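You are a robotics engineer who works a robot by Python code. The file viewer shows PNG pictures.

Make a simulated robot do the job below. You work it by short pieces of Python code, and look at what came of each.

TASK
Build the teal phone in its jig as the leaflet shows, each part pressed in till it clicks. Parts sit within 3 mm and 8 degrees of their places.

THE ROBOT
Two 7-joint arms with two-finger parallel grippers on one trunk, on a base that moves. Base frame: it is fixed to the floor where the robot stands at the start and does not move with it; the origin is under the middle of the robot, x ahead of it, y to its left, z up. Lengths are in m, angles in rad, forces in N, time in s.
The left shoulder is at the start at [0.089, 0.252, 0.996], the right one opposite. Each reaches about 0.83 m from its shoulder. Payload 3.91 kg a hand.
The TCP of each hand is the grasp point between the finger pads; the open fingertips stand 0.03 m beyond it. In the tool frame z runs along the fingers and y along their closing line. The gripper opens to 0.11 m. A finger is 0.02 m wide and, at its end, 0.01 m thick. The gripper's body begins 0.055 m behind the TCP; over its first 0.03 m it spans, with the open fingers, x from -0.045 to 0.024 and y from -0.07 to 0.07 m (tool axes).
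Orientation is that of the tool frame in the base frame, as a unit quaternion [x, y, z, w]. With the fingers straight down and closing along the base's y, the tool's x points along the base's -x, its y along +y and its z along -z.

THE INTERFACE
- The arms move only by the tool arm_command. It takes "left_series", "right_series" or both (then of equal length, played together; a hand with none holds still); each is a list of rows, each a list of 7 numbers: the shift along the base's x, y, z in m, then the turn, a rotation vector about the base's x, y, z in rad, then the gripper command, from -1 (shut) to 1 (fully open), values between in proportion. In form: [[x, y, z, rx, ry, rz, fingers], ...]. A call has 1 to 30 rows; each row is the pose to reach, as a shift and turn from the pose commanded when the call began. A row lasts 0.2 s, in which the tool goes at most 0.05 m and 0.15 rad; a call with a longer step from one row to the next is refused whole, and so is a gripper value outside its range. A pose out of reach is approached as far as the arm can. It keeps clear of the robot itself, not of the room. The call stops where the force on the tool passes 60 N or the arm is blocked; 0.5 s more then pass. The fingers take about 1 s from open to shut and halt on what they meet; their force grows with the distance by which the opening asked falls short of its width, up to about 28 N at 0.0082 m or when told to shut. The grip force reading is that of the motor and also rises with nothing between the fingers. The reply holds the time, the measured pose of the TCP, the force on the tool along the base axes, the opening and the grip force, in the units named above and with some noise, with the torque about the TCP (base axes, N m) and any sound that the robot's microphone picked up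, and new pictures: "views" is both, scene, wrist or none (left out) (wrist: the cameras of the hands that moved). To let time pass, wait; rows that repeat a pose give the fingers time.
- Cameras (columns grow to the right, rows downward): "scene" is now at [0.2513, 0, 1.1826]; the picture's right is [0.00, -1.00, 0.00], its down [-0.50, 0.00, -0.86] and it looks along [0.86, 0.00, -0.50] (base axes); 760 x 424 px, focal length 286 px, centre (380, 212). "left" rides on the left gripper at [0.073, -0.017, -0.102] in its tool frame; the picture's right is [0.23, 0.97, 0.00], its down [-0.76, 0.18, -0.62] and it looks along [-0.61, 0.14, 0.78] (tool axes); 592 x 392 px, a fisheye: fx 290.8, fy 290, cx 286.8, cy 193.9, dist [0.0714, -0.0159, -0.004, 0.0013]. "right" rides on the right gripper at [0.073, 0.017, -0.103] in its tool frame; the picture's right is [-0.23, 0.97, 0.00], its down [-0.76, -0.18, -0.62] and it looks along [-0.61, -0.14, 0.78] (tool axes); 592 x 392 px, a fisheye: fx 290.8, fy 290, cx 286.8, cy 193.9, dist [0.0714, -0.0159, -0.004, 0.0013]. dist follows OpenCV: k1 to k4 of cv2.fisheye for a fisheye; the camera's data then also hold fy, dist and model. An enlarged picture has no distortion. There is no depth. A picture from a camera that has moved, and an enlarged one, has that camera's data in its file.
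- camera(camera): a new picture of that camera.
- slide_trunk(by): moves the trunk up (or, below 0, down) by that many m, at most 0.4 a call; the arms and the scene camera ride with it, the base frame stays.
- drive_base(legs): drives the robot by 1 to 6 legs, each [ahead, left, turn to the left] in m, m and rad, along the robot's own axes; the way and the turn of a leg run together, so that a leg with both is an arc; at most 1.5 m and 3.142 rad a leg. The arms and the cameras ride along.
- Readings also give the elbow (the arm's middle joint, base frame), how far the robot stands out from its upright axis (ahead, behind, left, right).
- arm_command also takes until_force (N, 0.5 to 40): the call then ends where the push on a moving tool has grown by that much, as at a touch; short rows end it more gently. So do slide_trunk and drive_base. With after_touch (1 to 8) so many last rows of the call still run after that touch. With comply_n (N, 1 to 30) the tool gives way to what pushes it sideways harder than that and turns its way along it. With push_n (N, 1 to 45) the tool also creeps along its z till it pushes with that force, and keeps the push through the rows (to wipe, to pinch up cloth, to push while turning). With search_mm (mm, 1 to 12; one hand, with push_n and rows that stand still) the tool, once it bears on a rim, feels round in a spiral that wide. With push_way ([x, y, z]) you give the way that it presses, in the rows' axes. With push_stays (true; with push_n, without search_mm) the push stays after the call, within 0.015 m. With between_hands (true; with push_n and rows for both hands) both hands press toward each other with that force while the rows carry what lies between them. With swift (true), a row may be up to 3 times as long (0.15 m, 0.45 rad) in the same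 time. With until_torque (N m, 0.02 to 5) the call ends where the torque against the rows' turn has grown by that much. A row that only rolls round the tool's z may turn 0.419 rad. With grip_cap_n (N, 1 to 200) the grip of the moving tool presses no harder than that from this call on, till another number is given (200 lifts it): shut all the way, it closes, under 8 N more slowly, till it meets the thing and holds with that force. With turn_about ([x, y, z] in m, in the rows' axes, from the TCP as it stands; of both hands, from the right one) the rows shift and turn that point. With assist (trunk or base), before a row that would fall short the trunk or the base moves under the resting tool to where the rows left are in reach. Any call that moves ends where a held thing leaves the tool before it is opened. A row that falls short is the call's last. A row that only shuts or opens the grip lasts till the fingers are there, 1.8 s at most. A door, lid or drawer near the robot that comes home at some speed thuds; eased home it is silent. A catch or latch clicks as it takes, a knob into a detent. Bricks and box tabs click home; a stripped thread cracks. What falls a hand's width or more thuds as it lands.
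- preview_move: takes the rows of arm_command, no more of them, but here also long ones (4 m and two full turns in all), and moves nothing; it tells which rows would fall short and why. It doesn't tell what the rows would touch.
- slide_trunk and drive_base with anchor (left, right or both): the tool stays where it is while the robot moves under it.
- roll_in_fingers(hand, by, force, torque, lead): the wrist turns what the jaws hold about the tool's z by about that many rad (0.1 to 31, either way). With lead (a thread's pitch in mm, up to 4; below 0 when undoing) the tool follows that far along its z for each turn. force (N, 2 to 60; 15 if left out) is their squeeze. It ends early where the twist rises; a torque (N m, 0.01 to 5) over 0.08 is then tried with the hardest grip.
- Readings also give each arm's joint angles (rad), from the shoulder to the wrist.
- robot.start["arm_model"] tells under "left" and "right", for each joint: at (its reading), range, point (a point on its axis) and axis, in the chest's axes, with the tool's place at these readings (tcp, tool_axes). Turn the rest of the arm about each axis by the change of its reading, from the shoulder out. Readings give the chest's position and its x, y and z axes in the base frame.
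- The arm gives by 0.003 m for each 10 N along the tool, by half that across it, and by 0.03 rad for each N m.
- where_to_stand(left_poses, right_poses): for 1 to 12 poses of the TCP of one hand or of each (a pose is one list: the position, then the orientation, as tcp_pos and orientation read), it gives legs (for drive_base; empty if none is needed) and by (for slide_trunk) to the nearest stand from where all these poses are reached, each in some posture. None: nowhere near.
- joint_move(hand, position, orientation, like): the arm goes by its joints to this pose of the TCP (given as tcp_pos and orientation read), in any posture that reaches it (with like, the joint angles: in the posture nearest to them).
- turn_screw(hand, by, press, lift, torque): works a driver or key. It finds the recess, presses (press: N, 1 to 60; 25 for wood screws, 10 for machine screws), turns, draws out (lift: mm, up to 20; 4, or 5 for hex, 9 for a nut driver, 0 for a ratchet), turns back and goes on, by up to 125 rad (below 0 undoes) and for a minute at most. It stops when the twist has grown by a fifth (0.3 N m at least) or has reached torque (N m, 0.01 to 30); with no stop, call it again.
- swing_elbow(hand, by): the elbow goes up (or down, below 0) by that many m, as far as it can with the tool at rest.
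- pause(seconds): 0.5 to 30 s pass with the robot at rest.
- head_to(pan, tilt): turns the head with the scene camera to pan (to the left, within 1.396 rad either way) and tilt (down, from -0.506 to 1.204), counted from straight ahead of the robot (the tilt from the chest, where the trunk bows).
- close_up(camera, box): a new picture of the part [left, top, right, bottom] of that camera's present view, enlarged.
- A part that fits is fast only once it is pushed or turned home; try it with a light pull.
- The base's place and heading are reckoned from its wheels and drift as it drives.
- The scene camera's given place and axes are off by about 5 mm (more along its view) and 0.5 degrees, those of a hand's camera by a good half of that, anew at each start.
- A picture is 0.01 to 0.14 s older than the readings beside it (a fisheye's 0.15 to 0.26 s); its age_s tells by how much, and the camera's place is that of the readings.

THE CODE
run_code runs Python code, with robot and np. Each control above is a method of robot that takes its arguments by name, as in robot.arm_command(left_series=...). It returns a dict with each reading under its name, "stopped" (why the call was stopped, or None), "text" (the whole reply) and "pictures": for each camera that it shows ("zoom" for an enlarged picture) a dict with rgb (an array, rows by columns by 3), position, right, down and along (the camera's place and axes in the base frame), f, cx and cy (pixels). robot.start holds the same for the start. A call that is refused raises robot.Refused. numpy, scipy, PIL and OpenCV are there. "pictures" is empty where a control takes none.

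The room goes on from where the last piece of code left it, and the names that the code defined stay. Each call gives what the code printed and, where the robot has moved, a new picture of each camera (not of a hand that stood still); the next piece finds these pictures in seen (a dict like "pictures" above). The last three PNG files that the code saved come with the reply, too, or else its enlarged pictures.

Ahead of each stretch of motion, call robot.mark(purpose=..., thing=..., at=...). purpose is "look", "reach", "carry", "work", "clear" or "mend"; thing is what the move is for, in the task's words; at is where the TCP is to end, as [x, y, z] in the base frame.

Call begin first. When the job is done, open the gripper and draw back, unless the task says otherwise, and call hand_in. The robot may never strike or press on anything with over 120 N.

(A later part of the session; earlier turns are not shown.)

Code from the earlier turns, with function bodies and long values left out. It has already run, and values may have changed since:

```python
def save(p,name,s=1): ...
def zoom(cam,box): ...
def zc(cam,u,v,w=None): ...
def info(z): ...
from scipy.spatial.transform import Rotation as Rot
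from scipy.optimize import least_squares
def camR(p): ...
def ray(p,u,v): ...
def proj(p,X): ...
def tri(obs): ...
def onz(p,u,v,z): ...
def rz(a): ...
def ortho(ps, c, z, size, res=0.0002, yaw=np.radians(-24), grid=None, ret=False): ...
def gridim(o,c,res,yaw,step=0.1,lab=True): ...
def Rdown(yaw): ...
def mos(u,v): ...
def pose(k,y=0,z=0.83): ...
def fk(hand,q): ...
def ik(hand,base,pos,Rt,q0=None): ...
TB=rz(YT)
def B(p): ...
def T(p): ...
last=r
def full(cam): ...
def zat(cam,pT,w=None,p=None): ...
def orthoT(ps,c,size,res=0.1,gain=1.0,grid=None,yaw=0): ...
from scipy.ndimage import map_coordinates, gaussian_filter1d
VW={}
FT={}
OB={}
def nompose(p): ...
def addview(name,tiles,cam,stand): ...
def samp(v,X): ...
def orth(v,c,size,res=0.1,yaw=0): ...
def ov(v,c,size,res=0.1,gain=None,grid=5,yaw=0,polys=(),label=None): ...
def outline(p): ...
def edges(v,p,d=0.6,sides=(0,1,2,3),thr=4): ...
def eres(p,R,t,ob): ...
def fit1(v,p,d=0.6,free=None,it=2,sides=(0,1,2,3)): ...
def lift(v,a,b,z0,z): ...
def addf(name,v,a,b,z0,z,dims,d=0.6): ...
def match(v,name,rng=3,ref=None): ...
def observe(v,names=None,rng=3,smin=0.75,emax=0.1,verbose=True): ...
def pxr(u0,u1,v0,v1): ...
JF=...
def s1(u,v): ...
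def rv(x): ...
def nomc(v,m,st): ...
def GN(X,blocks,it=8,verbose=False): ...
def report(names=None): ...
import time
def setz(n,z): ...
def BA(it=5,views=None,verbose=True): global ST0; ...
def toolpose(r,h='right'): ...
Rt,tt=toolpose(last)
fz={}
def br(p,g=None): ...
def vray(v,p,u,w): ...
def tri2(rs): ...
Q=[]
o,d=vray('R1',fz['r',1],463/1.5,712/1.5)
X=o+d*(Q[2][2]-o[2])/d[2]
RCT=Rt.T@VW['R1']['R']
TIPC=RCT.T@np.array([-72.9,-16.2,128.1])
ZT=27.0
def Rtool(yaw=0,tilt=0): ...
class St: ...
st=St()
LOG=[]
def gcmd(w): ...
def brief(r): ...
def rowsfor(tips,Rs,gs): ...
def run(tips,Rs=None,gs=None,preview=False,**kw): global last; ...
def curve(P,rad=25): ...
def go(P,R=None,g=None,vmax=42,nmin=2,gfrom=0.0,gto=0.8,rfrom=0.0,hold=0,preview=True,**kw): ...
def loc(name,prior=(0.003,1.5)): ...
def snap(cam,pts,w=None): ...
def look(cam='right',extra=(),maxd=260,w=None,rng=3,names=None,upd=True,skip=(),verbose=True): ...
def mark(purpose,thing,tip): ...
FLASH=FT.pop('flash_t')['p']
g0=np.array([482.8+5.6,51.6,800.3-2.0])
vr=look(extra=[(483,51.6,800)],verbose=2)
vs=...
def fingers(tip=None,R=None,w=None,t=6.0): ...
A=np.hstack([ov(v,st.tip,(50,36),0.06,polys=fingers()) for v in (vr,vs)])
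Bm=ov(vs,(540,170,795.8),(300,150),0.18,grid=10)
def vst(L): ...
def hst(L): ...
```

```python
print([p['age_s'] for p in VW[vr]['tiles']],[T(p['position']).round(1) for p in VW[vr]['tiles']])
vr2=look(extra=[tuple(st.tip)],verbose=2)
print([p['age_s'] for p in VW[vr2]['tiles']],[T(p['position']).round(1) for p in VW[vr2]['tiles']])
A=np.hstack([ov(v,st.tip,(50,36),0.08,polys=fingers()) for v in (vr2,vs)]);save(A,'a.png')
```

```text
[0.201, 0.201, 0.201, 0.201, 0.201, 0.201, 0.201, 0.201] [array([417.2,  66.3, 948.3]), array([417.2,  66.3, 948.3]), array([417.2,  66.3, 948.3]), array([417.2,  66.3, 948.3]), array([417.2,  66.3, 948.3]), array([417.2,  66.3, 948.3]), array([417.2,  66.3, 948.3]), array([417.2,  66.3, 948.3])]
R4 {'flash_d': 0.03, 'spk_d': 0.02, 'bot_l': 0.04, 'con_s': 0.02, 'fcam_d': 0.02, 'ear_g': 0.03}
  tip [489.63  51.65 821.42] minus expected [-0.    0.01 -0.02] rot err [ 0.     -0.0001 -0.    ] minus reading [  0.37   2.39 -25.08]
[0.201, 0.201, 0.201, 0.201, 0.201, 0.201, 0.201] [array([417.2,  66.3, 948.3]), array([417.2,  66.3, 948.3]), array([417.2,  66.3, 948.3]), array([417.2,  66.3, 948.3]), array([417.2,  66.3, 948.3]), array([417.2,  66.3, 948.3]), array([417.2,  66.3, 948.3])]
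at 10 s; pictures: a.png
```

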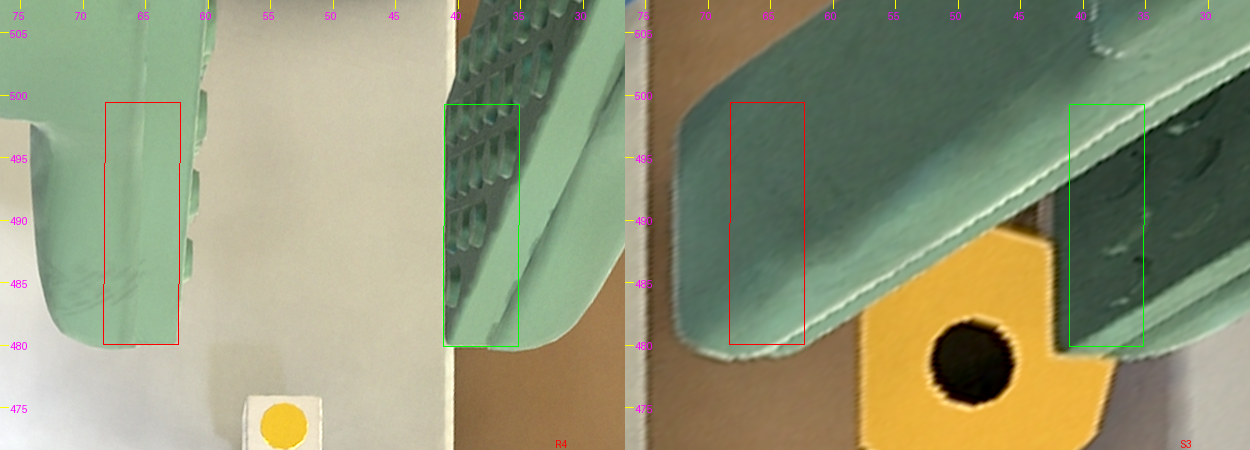

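```python
def delview(n):
    VW.pop(n)
    for k in [k for k in OB if k[0]==n]: del OB[k]
delview(vr2)
def wait(s=0.5):
    global last
    last=robot.pause(seconds=s);brief(last);return last
wait()
vr=look(extra=[tuple(st.tip)],verbose=2)
vs2=look('scene',extra=[tuple(st.tip)])
print(VW[vs2]['t']-VW[vs]['t'])
A=np.hstack([ov(v,st.tip,(50,36),0.08,polys=fingers()) for v in (vr,vs2)]);save(A,'a.png')
```

```text
t 10.4 tcp [489.1  49.3 846.8] F [ 0.8  0.  -0.8] Tq [ 0.01 -0.03  0.  ] w 19.8 gf 0.1 trunk -0.254 {'right_mean force': [-0.01, 0.41, 0.2]}
R5 {'flash_d': 0.03, 'spk_d': 0.02, 'bot_l': 0.04, 'con_s': 0.02, 'fcam_d': 0.02, 'ear_g': 0.04}
  tip [489.93  50.76 819.98] minus expected [ 0.3  -0.89 -1.44] rot err [-0.0008 -0.0017  0.0001] minus reading [  0.8    1.45 -26.82]
S6 (29, 'feats, worst', 0.06)
[-0.0447  0.0377  0.0007]
at 10 s; pictures: scene, a.png
```

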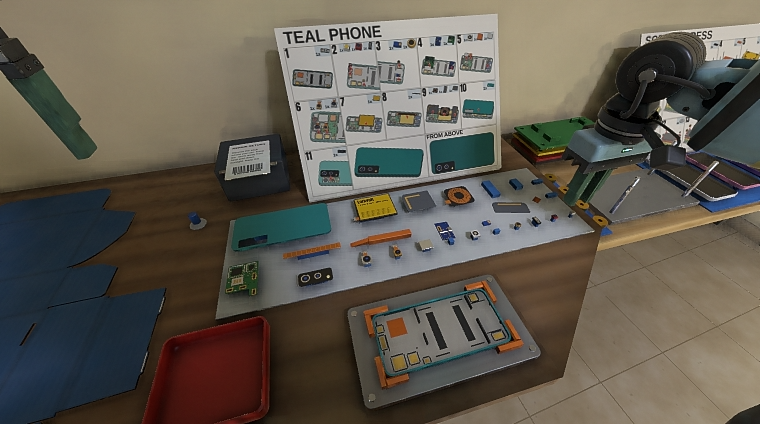

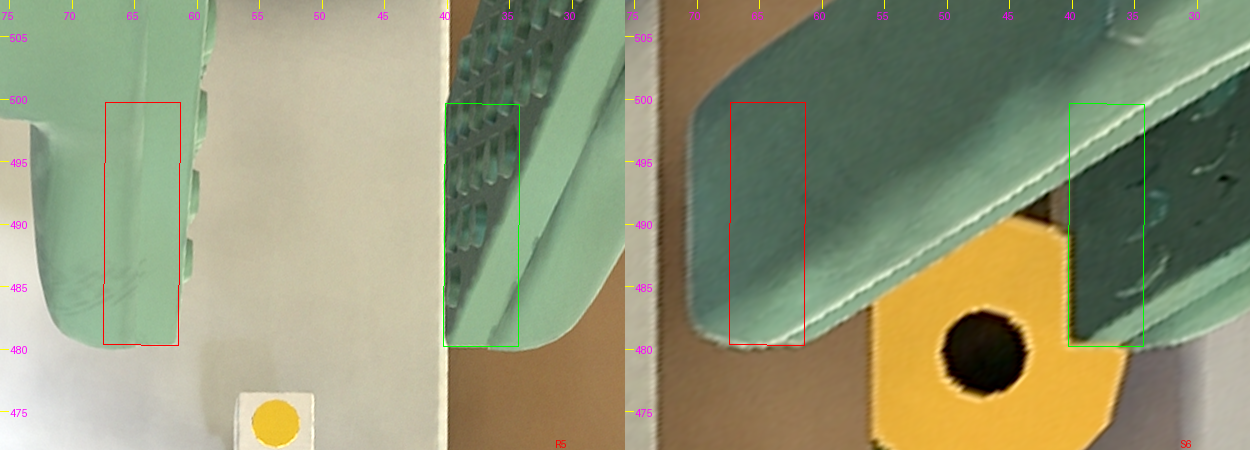

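```python
delview('R2');delview(vs2)
for n,(a,b,ha,hb) in dict(st_big=(587.9,152.3,21.7,8.2),st_mid=(587.7,94.3,12.7,7.2),st_r1=(582.6,48.7,3.8,10.8),st_r2=(538.8,48.7,3.8,10.8),st_sub=(483.7,287.95,4.4,3.8)).items(): addf(n,vs,a,b,795.8,795.8,[ha,hb,-0.006],0.5)
addf('coil_tab',vs,571.3,253.7,795.8,796.3,[4.5,4.5,0.02],0.5)
new=['st_big','st_mid','st_r1','st_r2','st_sub','coil_tab']
for v in VW:
    if v!=vs: observe(v,new,rng=2,smin=0.5,emax=0.08)
BA();report(new+['flash_d'])
v=VW[vr];st.tip=v['t']+v['R']@TIPC;st.R=v['R']@RCT.T;print(st.tip)
fl=FT['flash_d']['p'];pf,_,e=fit1(vr,np.r_[fl[:2],fl[2]-0.1,2.95,3.45,-0.01],0.3);print(pf,e)
g0=np.array([fl[0]+5.6,fl[1],fl[2]-0.1-2.2])
go([g0+[0,0,6],g0],R=Rtool(pf[5]),g=15,hold=3)
vr=look(extra=[tuple(st.tip)],verbose=2);print('target',g0)
save(ov(vr,st.tip,(50,36),0.08,polys=fingers()),'a.png')
```

```text
st_big [587.81 152.4  795.8   21.99   8.37  -0.  ] 12 0.016
st_mid [587.73  94.47 795.8   12.77   7.39  -0.  ] 12 0.036
st_r1 [582.57  48.76 795.8    3.81  10.89  -0.  ] 12 0.053
st_r2 [538.8   48.86 795.8    3.86  10.95  -0.01] 12 0.031
st_sub [483.59 287.78 795.8    4.48   3.87  -0.01] 12 0.059
coil_tab [570.65 253.88 796.3    4.58   4.53   0.01] 12 0.039
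S0 [('st_mid', [0.13, -0.36], 0.75, 0.033), ('coil_tab', [0.13, -0.26], 0.74, 0.033)]
R0 []
L0 [('st_mid', [0.06, -0.05], 0.94, 0.076), ('st_sub', [0.19, -0.01], 0.79, 0.022), ('coil_tab', [0.36, -0.01], 0.93, 0.069)]
S1 [('st_big', [-0.02, -0.02], 0.64, 0.008), ('st_mid', [0.13, -0.07], 0.96, 0.01), ('st_r1', [-0.19, -0.13], 0.95, 0.022), ('st_r2', [-0.1, -0.0], 0.92, 0.031), ('st_sub', [0.01, -0.0], 0.91, 0.034), ('coil_tab', [0.01, 0.0], 0.97, 0.026)]
R1 [('st_big', [0.04, -0.12], 0.64, 0.015), ('st_sub', [0.29, -0.08], 0.82, 0.04), ('coil_tab', [0.14, 0.0], 0.96, 0.031)]
R5 []
874.7 596.0 570.4 569.5 569.3 
 scene [-0.0055 -0.0032  0.0055 -3.8399 -2.6795  4.7331] [0.0014 0.002  0.0018 1.9567 1.8936 1.8609]
 right [ 0.0038  0.0011  0.0076  0.5081  0.1576 -0.1854] [0.0013 0.0017 0.002  1.9048 1.8742 1.8856]
st_big [588.005 152.123 795.845  22.038   8.375  -0.005] {'S3': 0.03, 'S1': 0.03, 'R1': 0.04}
st_mid [587.92   94.211 795.923  12.722   7.426  -0.005] {'S3': 0.08, 'S0': 0.06, 'L0': 0.1, 'S1': 0.08}
st_r1 [566.389  67.542 812.024   3.769  10.43   -0.   ] {'S3': 0.12, 'S1': 0.1}
st_r2 [558.185  22.647 774.022   4.19   11.587  -0.008] {'S3': 0.09, 'S1': 0.09}
st_sub [483.816 287.65  795.814   4.549   3.895  -0.014] {'S3': 0.07, 'L0': 0.06, 'S1': 0.06, 'R1': 0.19}
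coil_tab [570.816 253.797 796.444   4.53    4.527   0.013] {'S3': 0.07, 'S0': 0.11, 'L0': 0.24, 'S1': 0.05, 'R1': 0.06}
flash_d [482.618  51.767 800.795   2.163] {'S1': 0.06, 'S0': 0.03, 'R0': 0.02, 'S3': 0.09, 'R5': 0.03}
[489.7857  50.8714 820.2766]
[482.6027  51.6746 800.6947   2.8449   3.4591  -0.0098] 0.013628438607989473
t 11.9 tcp [487.   51.6 824.1] F [ 0.   0.9 -0.5] Tq [ 0.04 -0.01 -0.04] w 15.3 gf 0.0 trunk -0.254 {'right_mean force': [-0.05, -0.11, -0.26], "right joints allow a turn about the tool's z of": [5.585, -0.175]}
R7 {'bot_l': 0.01, 'jack_l': 0.03, 'fcam_d': 0.03, 'ear_g': 0.01}
  tip [487.51  52.76 797.73] minus expected [-0.71  1.   -0.76] rot err [-0.0002 -0.0007 -0.0009] minus reading [  0.47   1.21 -26.37]
target [488.2177  51.7671 798.4947]
at 12 s; pictures: scene, right, a.png
```

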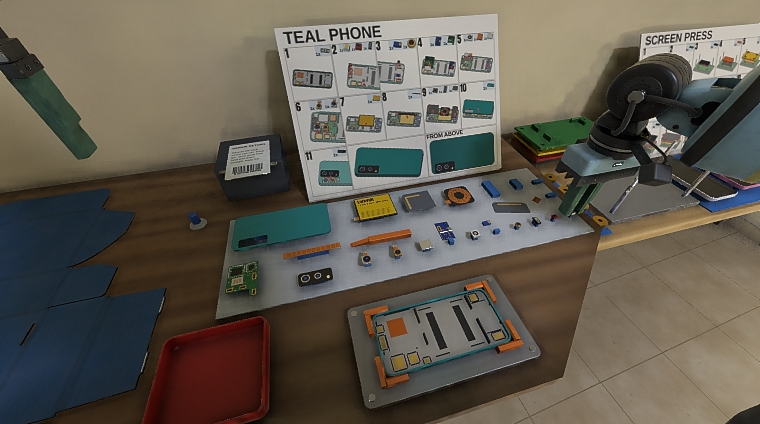

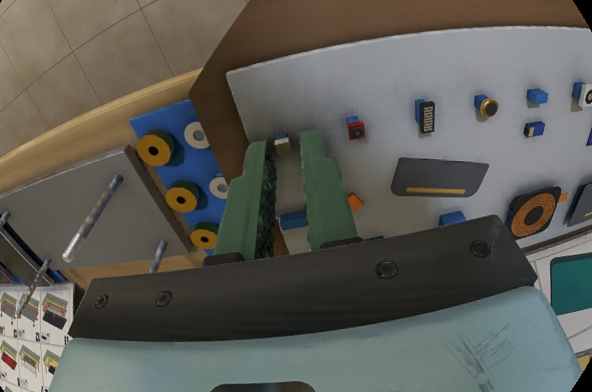

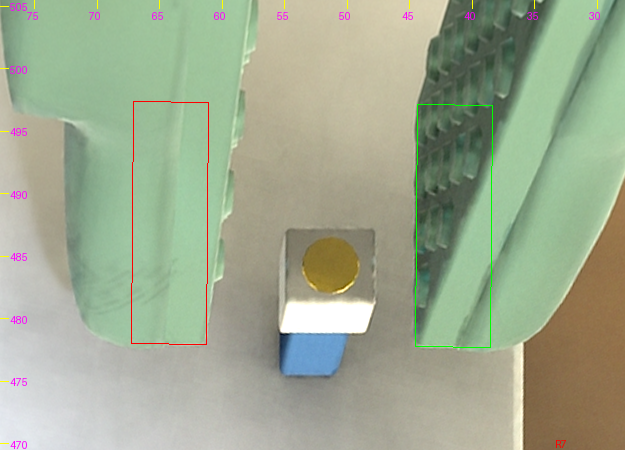

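```python
for n in ('st_r1','st_r2'):
    FT.pop(n)
    for k in [k for k in OB if k[1]==n]: del OB[k]
OB.pop(('L0','coil_tab'));OB.pop(('R1','st_sub'))
go([g0],g=12,hold=3)
vr=look(extra=[tuple(st.tip)],verbose=2);print('target',g0,last['right_joint angles'])
save(ov(vr,st.tip,(50,36),0.1,polys=fingers()),'a.png')
```

```text
t 13.1 tcp [487.7  50.8 826. ] F [-0.7 -0.3 -0.3] Tq [ 0.03 -0.02 -0.04] w 12.2 gf 0.1 trunk -0.254 {'right_mean force': [0.11, -0.07, -0.09], "right joints allow a turn about the tool's z of": [5.585, -0.175]}
R8 {'bot_l': 0.03, 'jack_l': 0.03, 'fcam_d': 0.03, 'ear_g': 0.02}
  tip [488.24  51.63 798.83] minus expected [ 0.02 -0.14  0.34] rot err [ 0.0003 -0.0001 -0.0001] minus reading [  0.52   0.87 -27.17]
target [488.2177  51.7671 798.4947] [2.168, 1.211, -1.475, 1.663, -1.574, 1.641, -2.69]
at 13 s; pictures: scene, right, a.png
```

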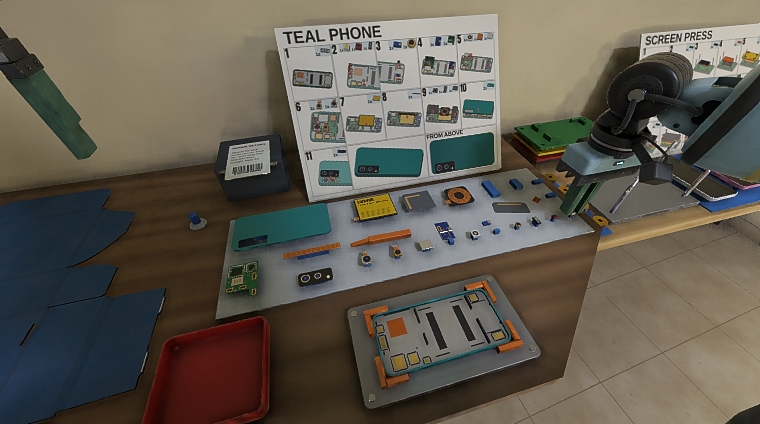

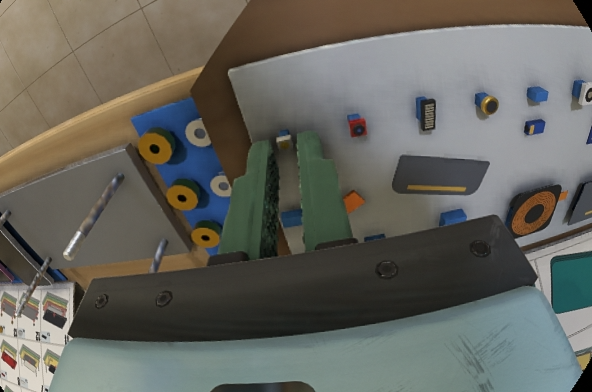

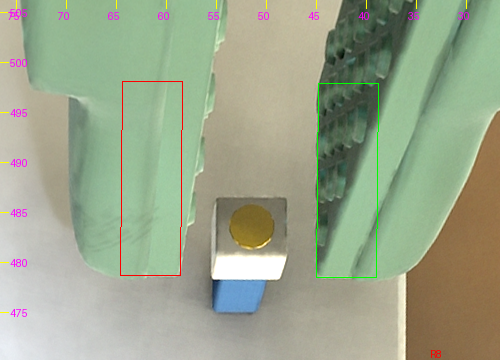

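```python
def grip(cap=7,n=1):
    return run([st.tip]*n,gs=[0]*n,grip_cap_n=cap)
grip(7,2)
vr=look(extra=[tuple(st.tip)],verbose=2)
save(ov(vr,st.tip,(40,30),0.06,polys=fingers()),'a.png')
```

```text
t 14.1 tcp [487.7  50.9 826. ] F [-0.1  0.2  0.6] Tq [0.01 0.   0.04] w 6.5 gf 15.4 trunk -0.254 {'right_mean force': [0.1, -0.23, -0.08], "right joints allow a turn about the tool's z of": [5.585, -0.175]}
R9 {'bot_l': 0.03, 'jack_l': 0.04, 'fcam_d': 0.03, 'ear_g': 0.02}
  tip [488.24  51.64 798.8 ] minus expected [-0.    0.01 -0.03] rot err [-0.0001  0.      0.    ] minus reading [  0.56   0.79 -27.2 ]
at 14 s; pictures: scene, right, a.png
```

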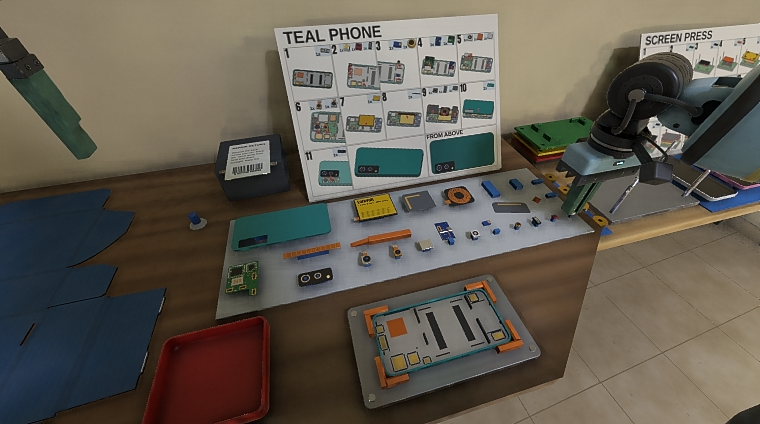

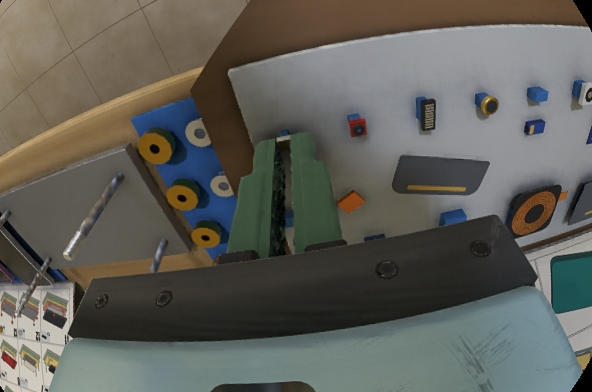

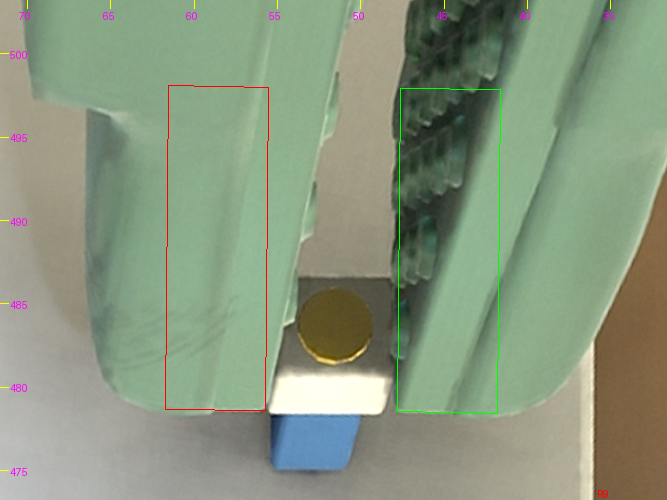

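```python
def inhand(v,p,d=0.6,sides=(0,1,2,3)):
    q,ob,e=fit1(v,p,d,sides=sides);V=VW[v];print('held feature',q.round(3),len(ob),round(e,3),'in tool',(V['Rt'].T@(q[:3]-V['tip'])).round(2));return q
def yawof(R): return float(np.arctan2(-R[1,0],-R[0,0]))
def setheld(q,v):
    V=VW[v];st.h=np.r_[V['Rt'].T@(q[:3]-V['tip']),q[3:]]
    if len(q)==6: st.h[5]-=yawof(V['Rt'])
def heldnow():
    q=np.r_[st.tip+st.R@st.h[:3],st.h[3:]]
    if len(q)==6: q[5]+=yawof(st.R)
    return q
q=inhand(vr,FT['flash_d']['p']);setheld(q,vr);FT['flash_d']['gone']=True
JN=list(JF);print({n:FT[n]['p'][:3].round(2) for n in JN})
YJ=float(np.mean([FT[n]['p'][5] for n in ('cu_pad','strip1','strip2')]));print(YJ)
seat=FT['p_flash']['p'][:3]+[0,0,4.55];Rg=Rtool(YJ);tg=seat-Rg@st.h[:3];print(tg)
mark('carry','flash',tg)
go([st.tip+[0,0,35],tg+[0,0,35],tg+[0,0,7]],R=Rg,hold=3,vmax=45)
vr=look(extra=[tuple(st.tip)],names=JN,verbose=2,rng=4)
q=inhand(vr,heldnow())
save(ov(vr,FT['p_flash']['p'][:3]+[8,0,0],(50,40),0.07,polys=fingers()+[outline(FT['p_flash']['p'])]),'a.png')
```

```text
held feature [482.694  51.804 800.795   2.162] 12 0.115 in tool [ 5.54  0.11 -2.  ]
{'cu_pad': array([365.58, 420.26, 799.97]), 'strip1': array([349.32, 373.34, 800.01]), 'strip2': array([349.13, 335.35, 800.04]), 'p_fcam': array([368.68, 441.75, 800.05]), 'p_ear': array([351.67, 442.34, 800.04]), 'p_cam1': array([324.62, 430.47, 800.06]), 'p_cam2': array([324.53, 412.47, 800.04]), 'p_flash': array([318.2, 398. , 799.9]), 'p_motor': array([377.26, 306.21, 800.06]), 'p_jack': array([321.98, 301.46, 800.  ])}
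-0.0059146485727264095
[323.7434 397.8585 802.4497]
t 18.0 tcp [321.8 396.4 836.4] F [-0.3 -0.7  0.8] Tq [ 0.01 -0.01  0.02] w 6.5 gf 14.8 trunk -0.254 {'right_mean force': [-0.23, -0.21, -0.16], "right joints allow a turn about the tool's z of": [4.363, -1.571]}
R10 {'strip2': 0.02, 'p_fcam': 0.2, 'p_cam1': 0.04}
  tip [322.29 397.69 809.57] minus expected [-1.46 -0.17  0.12] rot err [ 0.002   0.0015 -0.0045] minus reading [  0.48   1.33 -26.83]
held feature [316.753 397.84  811.573   2.182] 12 0.04 in tool [ 5.54  0.1  -2.  ]
at 18 s; pictures: scene, right, a.png
```

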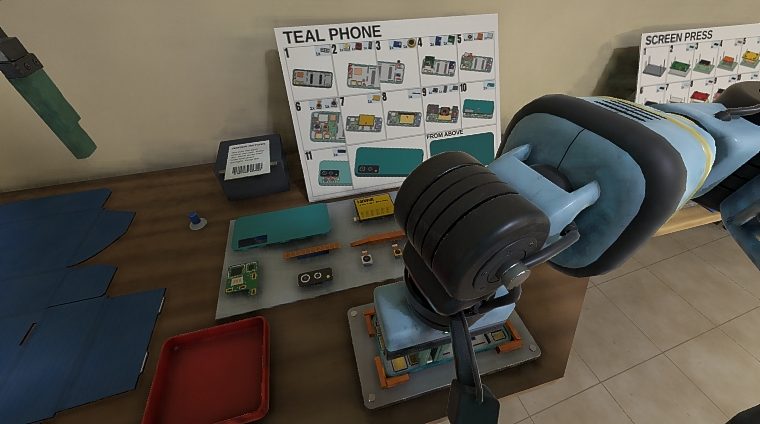

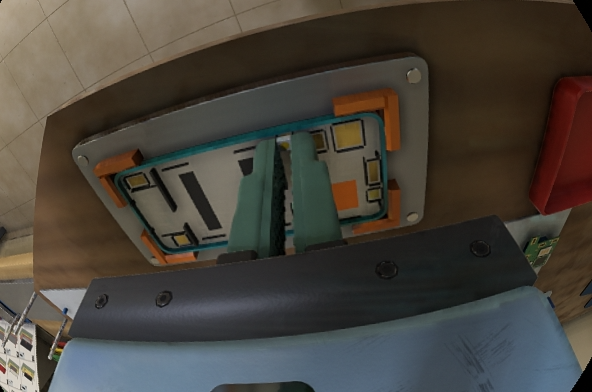

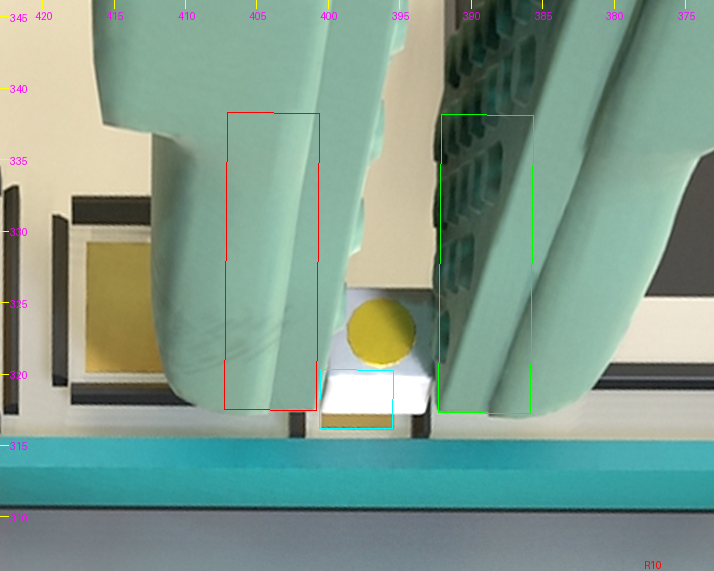

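```python
zf=float(np.mean([FT[n]['p'][2] for n in JN]));print(zf)
JC=np.array([349.3,368.4])
def J(a,b,h=0): return np.r_[JC,zf+h]+rz(YJ)@np.array([a,b,0.])
def Jinv(p): return (np.array(p[:3])-np.r_[JC,zf])@rz(YJ)
print({n:Jinv(FT[n]['p']).round(2) for n in JN})
NF={}
for sa in (1,-1):
    for sb in (1,-1):
        NF['scr%d%d'%(sa,sb)]=np.r_[J(sa*50,sb*100.5,-3.3),4.0]
        NF['oh%d%d'%(sa,sb)]=np.r_[J(sa*42.9,sb*69,5.9),2.55,12.5,YJ]
        NF['ov%d%d'%(sa,sb)]=np.r_[J(sa*26.2,sb*85.8,5.9),12.3,2.55,YJ]
NF['rim']=np.r_[J(0,0,3.8),38,81,YJ]
save(vst([ov(v,J(0,0,3.8),(230,120),0.15,grid=10,polys=[outline(p) for p in NF.values()]) for v in ('R1',vr)]),'a.png')
```

```text
800.0182043013554
{'cu_pad': array([15.97, 51.95, -0.05]), 'strip1': array([-0.01,  4.94, -0.  ]), 'strip2': array([  0.03, -33.05,   0.02]), 'p_fcam': array([18.95, 73.46,  0.04]), 'p_ear': array([ 1.93, 73.96,  0.03]), 'p_cam1': array([-25.05,  61.92,   0.04]), 'p_cam2': array([-25.03,  43.92,   0.02]), 'p_flash': array([-31.27,  29.41,  -0.12]), 'p_motor': array([ 28.33, -62.03,   0.04]), 'p_jack': array([-26.93, -67.1 ,  -0.02])}
at 18 s; pictures: a.png
```

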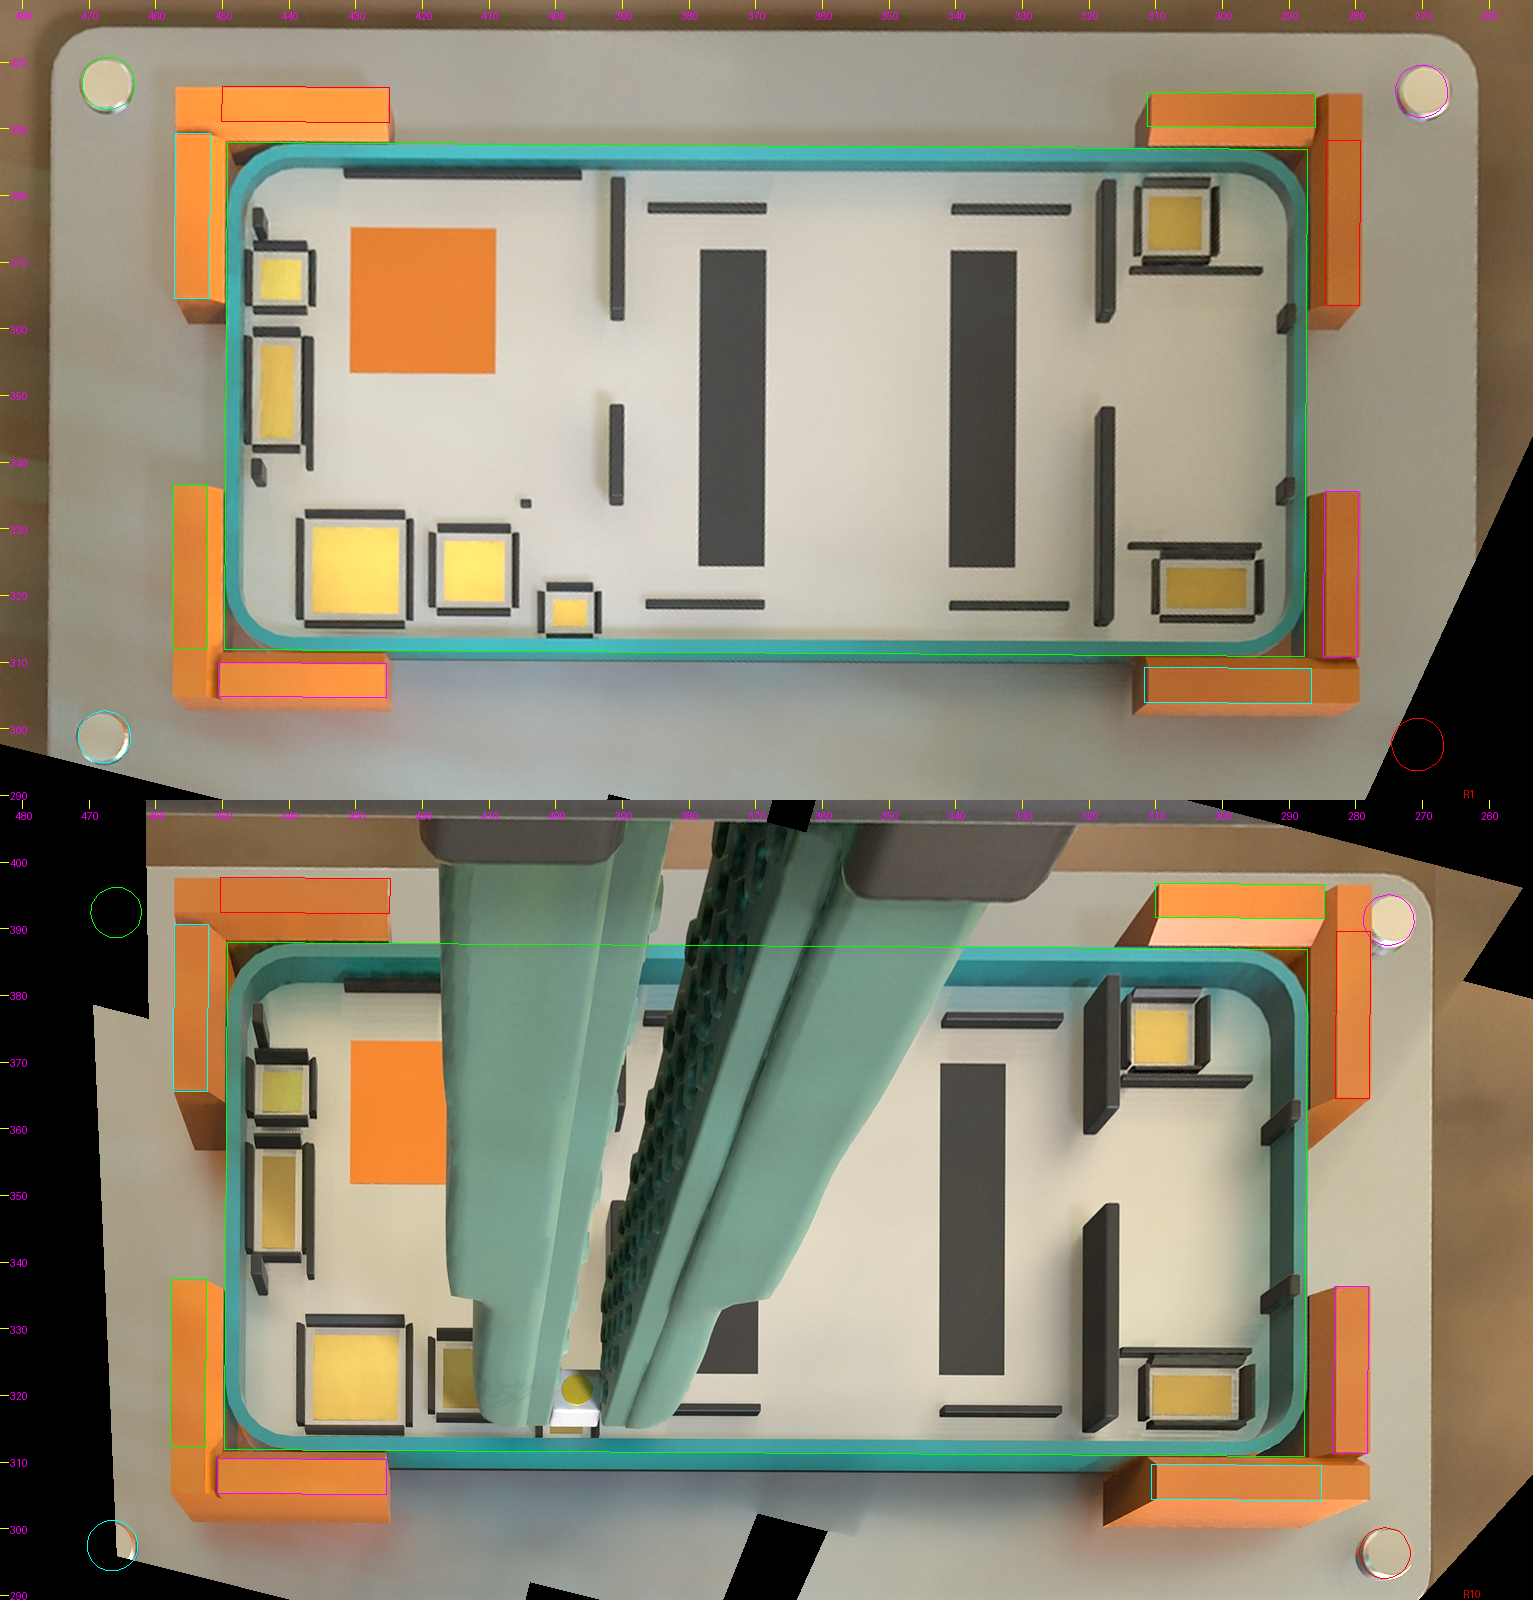

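```python
def segments(p,sides=(0,1,2,3),cov=0.8,K=None):
    p=np.array(p,float);segs=[]
    if len(p)==4:
        for k in range(12):
            th=np.linspace(k-.5,k+.5,16)*np.pi/6;n=np.stack([np.cos(th),np.sin(th),0*th],1);n0=np.array([np.cos(k*np.pi/6),np.sin(k*np.pi/6),0])
            segs.append((0,p[:3]+n*p[3],n,p[:3]+n0*p[3],n0))
    else:
        Rr=rz(p[5])
        for s in sides:
            n=Rr[:,s%2]*(1 if s<2 else -1);e=Rr[:,1-s%2];h=p[3+s%2];l=p[4-s%2]*cov;K_=K or int(np.clip(round(l/3.5),2,10))
            for k in range(K_):
                u=np.linspace(-l+k*2*l/K_,-l+(k+1)*2*l/K_,16)[:,None];P=p[:3]+n*h+u*e
                segs.append((s,P,np.tile(n,(16,1)),P.mean(0),n))
    return segs
def profiles(v,segs,d,stp=0.04,sig=0.09):
    off=np.arange(-round(d/stp),round(d/stp)+1)*stp
    P=np.array([s[1] for s in segs]);N=np.array([s[2] for s in segs])
    im,m=samp(v,P[:,:,None,:]+off[None,None,:,None]*N[:,:,None,:]);im=im.mean(1)
    g=np.linalg.norm(gaussian_filter1d(im,sig/stp,axis=1,order=1),axis=2)/stp
    g[~m.all((1,2))]=0
    return off,g
def peaks(off,g,d,thr=10):
    out=np.full(len(g),np.nan);stp=off[1]-off[0];k=int(round(0.24/stp));lo=np.searchsorted(off,-d);hi=np.searchsorted(off,d)
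    for j,x in enumerate(g):
        c=[i for i in range(max(lo,k),min(hi,len(x)-k-1)) if x[i]>=x[i-1] and x[i]>x[i+1] and x[i]>thr]
        if not c: continue
        i=max(c,key=lambda i:x[i]);w=np.clip(x[i-k:i+k+1]-0.7*x[i],0,0.3*x[i]);out[j]=(w*off[i-k:i+k+1]).sum()/w.sum()
    return out
def track(name,names,rng=2.0,prior=(0.003,1.0)):
    v=VW[name];segs=[];own=[]
    for n in names:
        s=segments(FT[n]['p'],FT[n].get('sides',(0,1,2,3)),FT[n].get('cov',0.8));segs+=s;own+=[n]*len(s)
    own=np.array(own);C=np.array([s[3] for s in segs]);N=np.array([s[4] for s in segs]);SD=np.array([s[0] for s in segs])
    R0=v['R'].copy();t0=v['t'].copy();wf=np.array([FT[n].get('w',1) for n in own])
    if rng>0:
        off,g=profiles(v,segs,rng*2.2,0.08,0.12);g=np.sqrt(g/(g.max(1,keepdims=True)+25));g=gaussian_filter1d(g,1.5,axis=1)
        sl=-((C-v['t'])[:,:2]*N[:,:2]).sum(1)/(C-v['t'])[:,2]
        r_=np.arange(-rng,rng+.01,0.15);G=np.stack(np.meshgrid(r_,r_,np.arange(-rng*.8,rng*.8+.01,0.2),indexing='ij'),-1).reshape(-1,3)
        O=-(G[:,:2]@N[:,:2].T+G[:,2:3]*sl[None]);I=np.clip(np.round((O-off[0])/0.08).astype(int),0,len(off)-1)
        sc=(g[np.arange(len(g))[None],I]*wf).sum(1);v['t']=v['t']+G[np.argmax(sc)]
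    for d,fs in ((0.6,0.15),(0.35,0.07),(0.25,0.05)):
        off,g=profiles(v,segs,d+0.4);o=peaks(off,g,d);ok=np.isfinite(o)
        D=(C[ok]+o[ok,None]*N[ok]-v['t'])@v['R'];D/=np.linalg.norm(D,axis=1,keepdims=True)
        dist=np.linalg.norm(C[ok]-v['t'],axis=1);w=wf[ok]*np.percentile(dist,20)/dist
        def res(x):
            R=R0@rv(x[:3]);t=t0+x[3:];E=D@R.T;X=t+E*((C[ok,2]-t[2])/E[:,2])[:,None];return ((X-C[ok])*N[ok]).sum(1)
        def f(x):
            r=res(x)*w/fs;return np.r_[np.sign(r)*np.sqrt(np.log1p(r*r)),x[:3]/prior[0],x[3:]/prior[1]]
        x=least_squares(f,np.r_[Rot.from_matrix(R0.T@v['R']).as_rotvec(),v['t']-t0],x_scale=[.001]*3+[1]*3).x
        v['R']=R0@rv(x[:3]);v['t']=t0+x[3:]
    r=res(x);inl=np.abs(r*w)<0.12
    for k in [k for k in OB if k[0]==name]: del OB[k]
    for n in names:
        m=(own[ok]==n)&inl
        if m.sum()>=0.6*(own==n).sum(): OB[(name,n)]=np.c_[SD[ok][m],D[m]]
    return int(inl.sum()),len(segs),round(float(np.sqrt(np.mean(r[inl]**2))),3)
for n,p in NF.items():
    if n.startswith('scr'): continue
    sd=(0,1,2,3)
    if n.startswith('oh'): sd=(0,2,3) if n.endswith('-1')==False else (0,1,2)
    if n.startswith('ov'): sd=(1,2,3) if n.startswith('ov1') else (0,1,3)
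    FT[n]=dict(p=p.copy(),ref='R1',sides=sd,cov=0.72 if n=='rim' else 0.8)
    # fit from all well-posed views
    obs=[]
    for v in ('R1','S1','S3','S0','L0'):
        V=VW[v];sg=segments(p,sd,FT[n]['cov']);off,g=profiles(V,sg,0.8);o=peaks(off,g,0.4,6)
        ob=[np.r_[s[0],(s[3]+x*s[4]-V['t'])@V['R']] for s,x in zip(sg,o) if np.isfinite(x)]
        if ob: obs.append((V,np.array(ob)))
    s=least_squares(lambda x:np.concatenate([eres(x,V['R'],V['t'],ob)/0.05 for V,ob in obs]+[(x-p)/np.array([1,1,1,1,1,0.001])]),p,loss='soft_l1')
    FT[n]['p']=s.x;print(n,Jinv(s.x).round(2),s.x[3:].round(3),np.median(np.abs(s.fun))*0.05)
JX=[n for n in NF if not n.startswith('scr')]
OFFR=np.array([0.5,1.1,0.1])
def look(area='jig',cam='right',extra=(),w=None,rng=2.0,upd=True,skip=(),maxd=200):
    if area=='jig': names=[n for n in FT if FT[n].get('jig') and not FT[n].get('gone')]
    else: names=[n for n in FT if not FT[n].get('gone') and (cam!='right' or np.linalg.norm(FT[n]['p'][:2]-st.tip[:2])<maxd)]
    names=[n for n in names if n not in skip]
    pts=list(extra)+([tuple(st.tip)] if cam=='right' else [])+[FT[n]['p'] for n in names]
    if 'rim' in names: pts+=[tuple(J(a,b,3.8)) for a in (-38,38) for b in (-40,0,40)]
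    name=snap(cam,pts,w or (130 if cam=='right' else None));v=VW[name]
    if cam=='right':
        Rr,tr=toolpose(last);tipr=tr+OFFR+ZT*Rr[:,2];v['t']=v['t']+0.75*(tipr-(v['t']+v['R']@TIPC))
    e=track(name,names,rng)
    if cam=='right':
        tip=v['t']+v['R']@TIPC;R=v['R']@RCT.T;v['tip']=tip;v['Rt']=R
        print(name,e,'tip',tip.round(2),'-exp',(tip-st.tip).round(2),'rot',(Rot.from_matrix(R@st.R.T).as_rotvec()*1000).round(1),'-read',(tip-tipr).round(1))
        if upd: st.tip=tip;st.R=R
    else: print(name,e)
    old=[k for k in VW if k[1:].isdigit() and 12<int(k[1:])<st.n-25 and not VW[k].get('keep') and k not in [f['ref'] for f in FT.values()]]
    for k in old: delview(k)
    return name
for n in JN+JX: FT[n]['jig']=True
for n in JN: FT[n]['p'][:3]=J(*dict(cu_pad=(16,52),strip1=(0,5),strip2=(0,-33),p_fcam=(19,73.5),p_ear=(2,74),p_cam1=(-25,62),p_cam2=(-25,44),p_flash=(-31.27,29.5),p_motor=(28.35,-62),p_jack=(-26.93,-67))[n])+[-0.02,-0.06,0]
t0=time.time();vr=look();print(time.time()-t0)
q=inhand(vr,heldnow())
save(ov(vr,J(-25,29.5,3.8),(50,40),0.1,polys=fingers()+[outline(FT['p_flash']['p']),outline(FT['rim']['p'])]),'a.png')
```

```text
oh11 [43.01 69.19  5.68] [ 2.54  12.31  -0.006] 0.01779020192508285
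ov11 [26.2  85.9   5.94] [12.298  2.545 -0.006] 0.016053411503643922
oh1-1 [ 43.1  -69.14   5.74] [ 2.529 12.358 -0.006] 0.010587878154814767
ov1-1 [ 26.27 -85.94   6.03] [12.233  2.537 -0.006] 0.008396763266410368
oh-11 [-42.92  69.18   5.89] [ 2.533 12.324 -0.006] 0.008983278344826484
ov-11 [-26.24  85.86   5.93] [12.257  2.541 -0.006] 0.010279637849894163
oh-1-1 [-43.06 -68.92   6.94] [ 2.529 12.579 -0.006] 0.0191132402723877
ov-1-1 [-26.19 -85.98   6.03] [12.309  2.535 -0.006] 0.0068016428181336686
rim [ 0.01 -0.03  3.94] [38.021 81.056 -0.005] 0.019066126454788446
R11 (157, 196, 0.052) tip [322.29 397.73 809.45] -exp [ 0.    0.04 -0.12] rot [-1.5 -1.2 -0.2] -read [-0.   0.2 -0. ]
12.358225345611572
held feature [316.778 397.895 811.45    2.19 ] 12 0.044 in tool [ 5.51  0.11 -2.  ]
at 18 s; pictures: a.png
```

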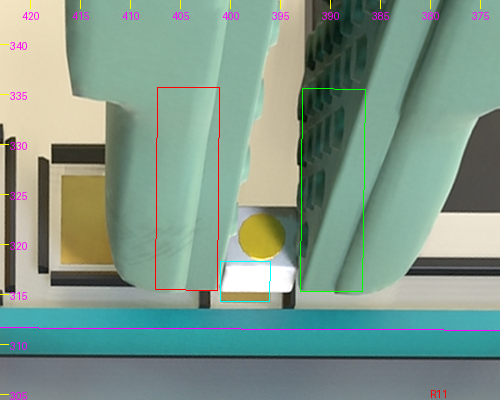

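```python
for sa in (1,-1):
    for sb in (1,-1):
        FT['oh%d%d'%(sa,sb)]['p']=np.r_[J(sa*42.91,sb*69.17-.03,6.0),2.53,12.32,YJ]
        FT['ov%d%d'%(sa,sb)]['p']=np.r_[J(sa*26.22,sb*85.91-.03,6.0),12.28,2.54,YJ]
seat=FT['p_flash']['p'][:3]+[0,0,4.55]
setheld(q,vr);tg=seat-Rg@st.h[:3];print(tg,Jinv(tg))
go([tg+[0,0,2.9]],R=Rg,hold=3,nmin=3)
vr=look();print('to go',(tg-st.tip).round(2))
save(ov(vr,J(-25,29.5,3.8),(50,40),0.1,polys=fingers()+[outline(FT['p_flash']['p']),outline(FT['rim']['p'])]),'a.png')
```

```text
[323.6964 397.8808 802.5722] [-25.7776  29.3289   2.554 ]
t 19.3 tcp [323.6 396.7 832.6] F [0.3 0.6 1.3] Tq [ 0.   -0.01  0.01] w 6.5 gf 15.1 trunk -0.254 {'right_mean force': [-0.09, -0.03, 0.04], "right joints allow a turn about the tool's z of": [4.363, -1.571]}
R12 (164, 196, 0.041) tip [324.52 398.15 806.64] -exp [0.82 0.27 1.16] rot [ 1.7 -0.3  4. ] -read [0.5 0.3 0.9]
to go [-0.82 -0.27 -4.06]
at 19 s; pictures: scene, a.png
```

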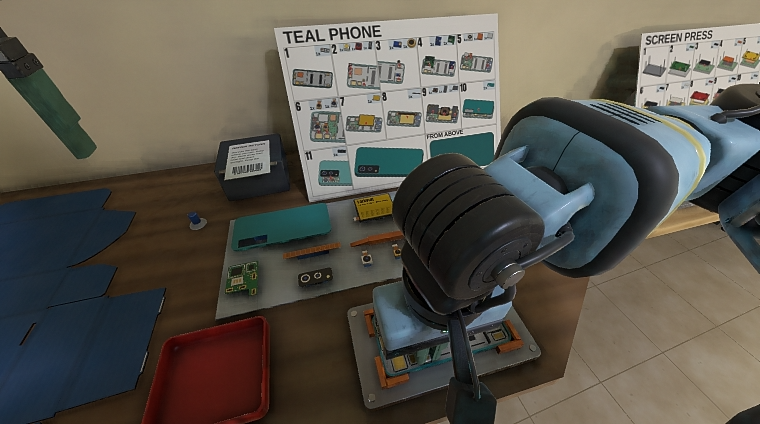

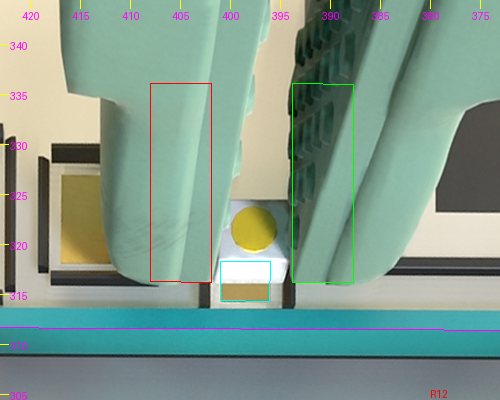

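```python
print(last['right_joint angles'])
go([tg+[0,0,2.1]],R=Rg,hold=3,nmin=2)
vr=look();print('to go',(tg-st.tip).round(2),last['right_joint angles'])
save(ov(vr,J(-25,29.5,3.8),(50,40),0.1,polys=fingers()+[outline(FT['p_flash']['p']),outline(FT['rim']['p'])]),'a.png')
```

```text
[2.239, 0.576, -1.508, 2.334, -1.487, 1.607, -1.391]
t 20.4 tcp [323.  398.2 831.1] F [ 0.  -0.3  0.6] Tq [ 0.01 -0.01  0.  ] w 6.5 gf 14.8 trunk -0.254 {'right_mean force': [-0.15, -0.26, -0.03], "right joints allow a turn about the tool's z of": [4.363, -1.571]}
R13 (153, 196, 0.04) tip [323.5  398.33 804.57] -exp [-0.2   0.45 -0.1 ] rot [ 1.1 -0.7 -5.5] -read [ 0.1 -1.   0.4]
to go [ 0.2  -0.45 -2.  ] [2.236, 0.576, -1.511, 2.337, -1.492, 1.606, -1.377]
at 20 s; pictures: scene, a.png
```

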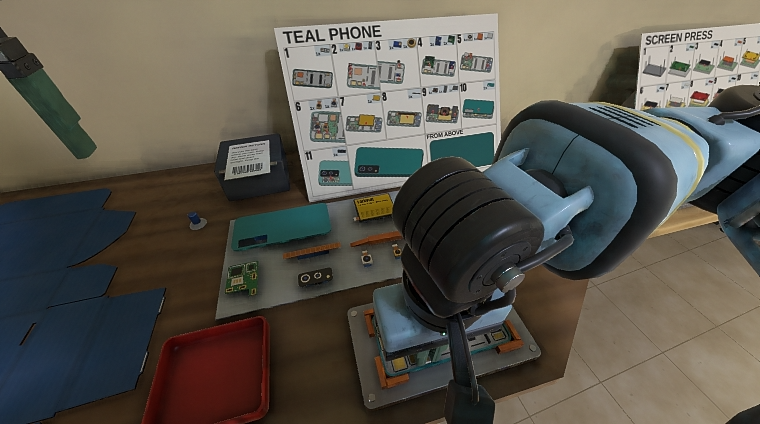

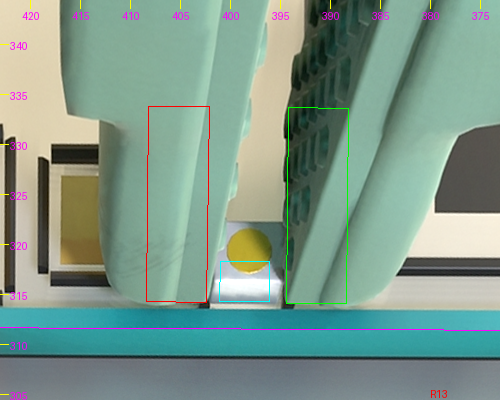

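```python
def down(xy,dz,F,step=0.6,**kw):
    p0=st.tip.copy();n=int(np.ceil(dz/step));xy=p0[:2] if xy is None else np.array(xy[:2])
    return run([np.r_[xy,p0[2]-dz*(i+1)/n] for i in range(n)],until_force=F,**kw)
down(st.tip[:2]+[0.2,-0.3],4.0,3.0)
vr=look();print('to go',(tg-st.tip).round(2),last['right_joint angles'])
q=inhand(vr,heldnow())
save(ov(vr,J(-28,29.5,3.8),(36,28),0.06,polys=fingers()+[outline(FT['p_flash']['p']),outline(FT['rim']['p'])]),'a.png')
```

```text
t 22.1 tcp [324.2 395.8 828.4] F [ 0.2  3.8 -0.3] Tq [ 0.12 -0.01 -0.02] w 6.5 gf 15.2 trunk -0.254 {'stopped': "stopped in row 6 (right hand): the force on the tool changed by as much as was asked; the commanded pose now lies on the row's line, as far along as the tool got", "right joints allow a turn about the tool's z of": [4.363, -1.571], 'heard': 'snap', 'stopped in row 6 (right hand)': "the force on the tool changed by as much as was asked; the commanded pose now lies on the row's line, as far along as the tool got"}
R14 (131, 196, 0.062) tip [323.72 397.71 802.79] -exp [-1.06  1.77  0.92] rot [ 1.2  0.6 -3.3] -read [-1.   0.7  1.3]
to go [-0.02  0.17 -0.22] [2.231, 0.585, -1.513, 2.342, -1.499, 1.6, -1.381]
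held feature [318.211 397.919 804.784   2.188] 12 0.036 in tool [ 5.51  0.13 -2.  ]
at 22 s; pictures: scene, a.png
```

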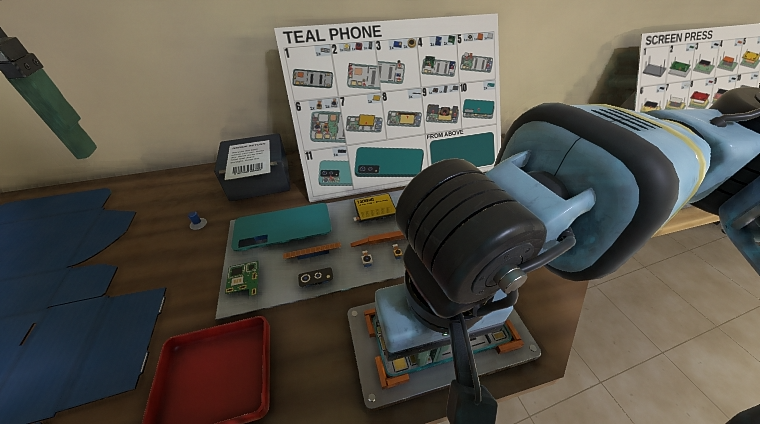

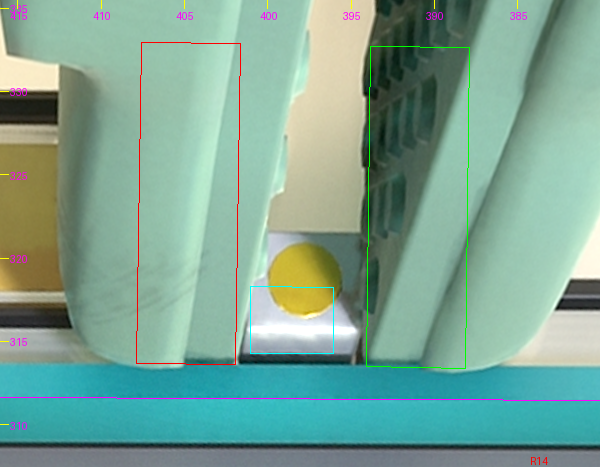

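```python
def brief(r):
    F=np.array(r['right_contact_force'])@TB
    ex={k:v for k,v in r.items() if not k.startswith(('left','stopped in','right joints allow')) and k not in ('text','pictures','clock','right_tcp_pos','right_orientation','right_contact_force','right_torque','right_grip_width','right_grasp_force','right_joint angles','right_elbow','trunk travel left (down, up)','robot x, y, heading','stands out','chest position','chest axes','head pan, tilt','right_mean force') and v is not None}
    if 'stopped' in ex: ex['stopped']=ex['stopped'].split('; the commanded')[0]
    mf=(np.array(r['right_mean force'])@TB).round(1) if 'right_mean force' in r else ''
    Rr,tr=toolpose(r)
    print('t',r['clock'],'tipread',(tr+OFFR+ZT*Rr[:,2]).round(1),'F',F.round(1),'mean',mf,'Tq',(np.array(r['right_torque'])@TB).round(2),'w',round(r['right_grip_width']*1000,1),'gf',r['right_grasp_force'],ex)
def pull(dz=0.7): return run([st.tip+[0,0,dz]]*3)
mark('work','flash',st.tip);pull(0.7);
```

```text
t 22.7 tipread [323.3 398.1 803.1] F [-1.2  3.2 -0.3] mean [-0.4  4.  -0.3] Tq [ 0.08  0.04 -0.04] w 6.5 gf 14.7 {}
at 23 s; pictures: scene
```

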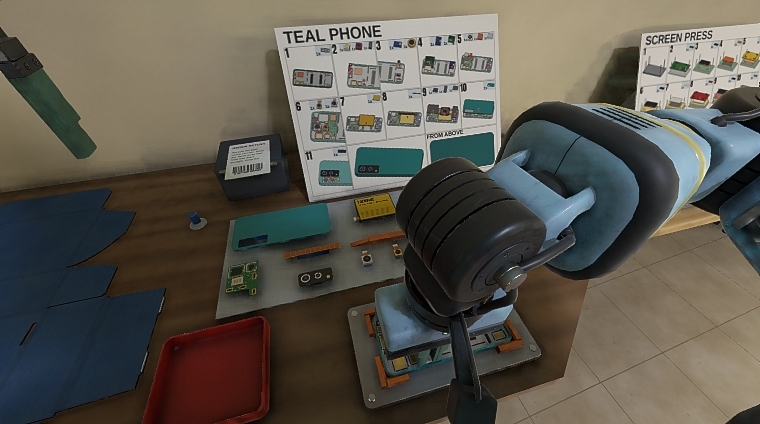

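```python
pull(1.0)
vr=look();print('to go',(tg-st.tip).round(2),last['right_joint angles'])
q=inhand(vr,heldnow())
save(ov(vr,J(-28,29.5,3.8),(36,28),0.1),'a.png')
```

```text
t 23.4 tipread [323.3 398.1 803.1] F [-1.   4.  -0.8] mean [-0.5  4.2 -0.6] Tq [ 0.14 -0.02 -0.03] w 6.5 gf 15.3 {}
R15 (124, 196, 0.056) tip [323.62 397.71 802.99] -exp [-0.1  -0.01 -1.5 ] rot [-5.1  1.3  3.1] -read [ 0.3 -0.4 -0.1]
to go [ 0.08  0.17 -0.42] [2.231, 0.585, -1.511, 2.34, -1.497, 1.6, -1.384]
held feature [318.088 397.89  804.991   2.183] 12 0.039 in tool [ 5.53  0.11 -2.  ]
at 23 s; pictures: scene, a.png
```

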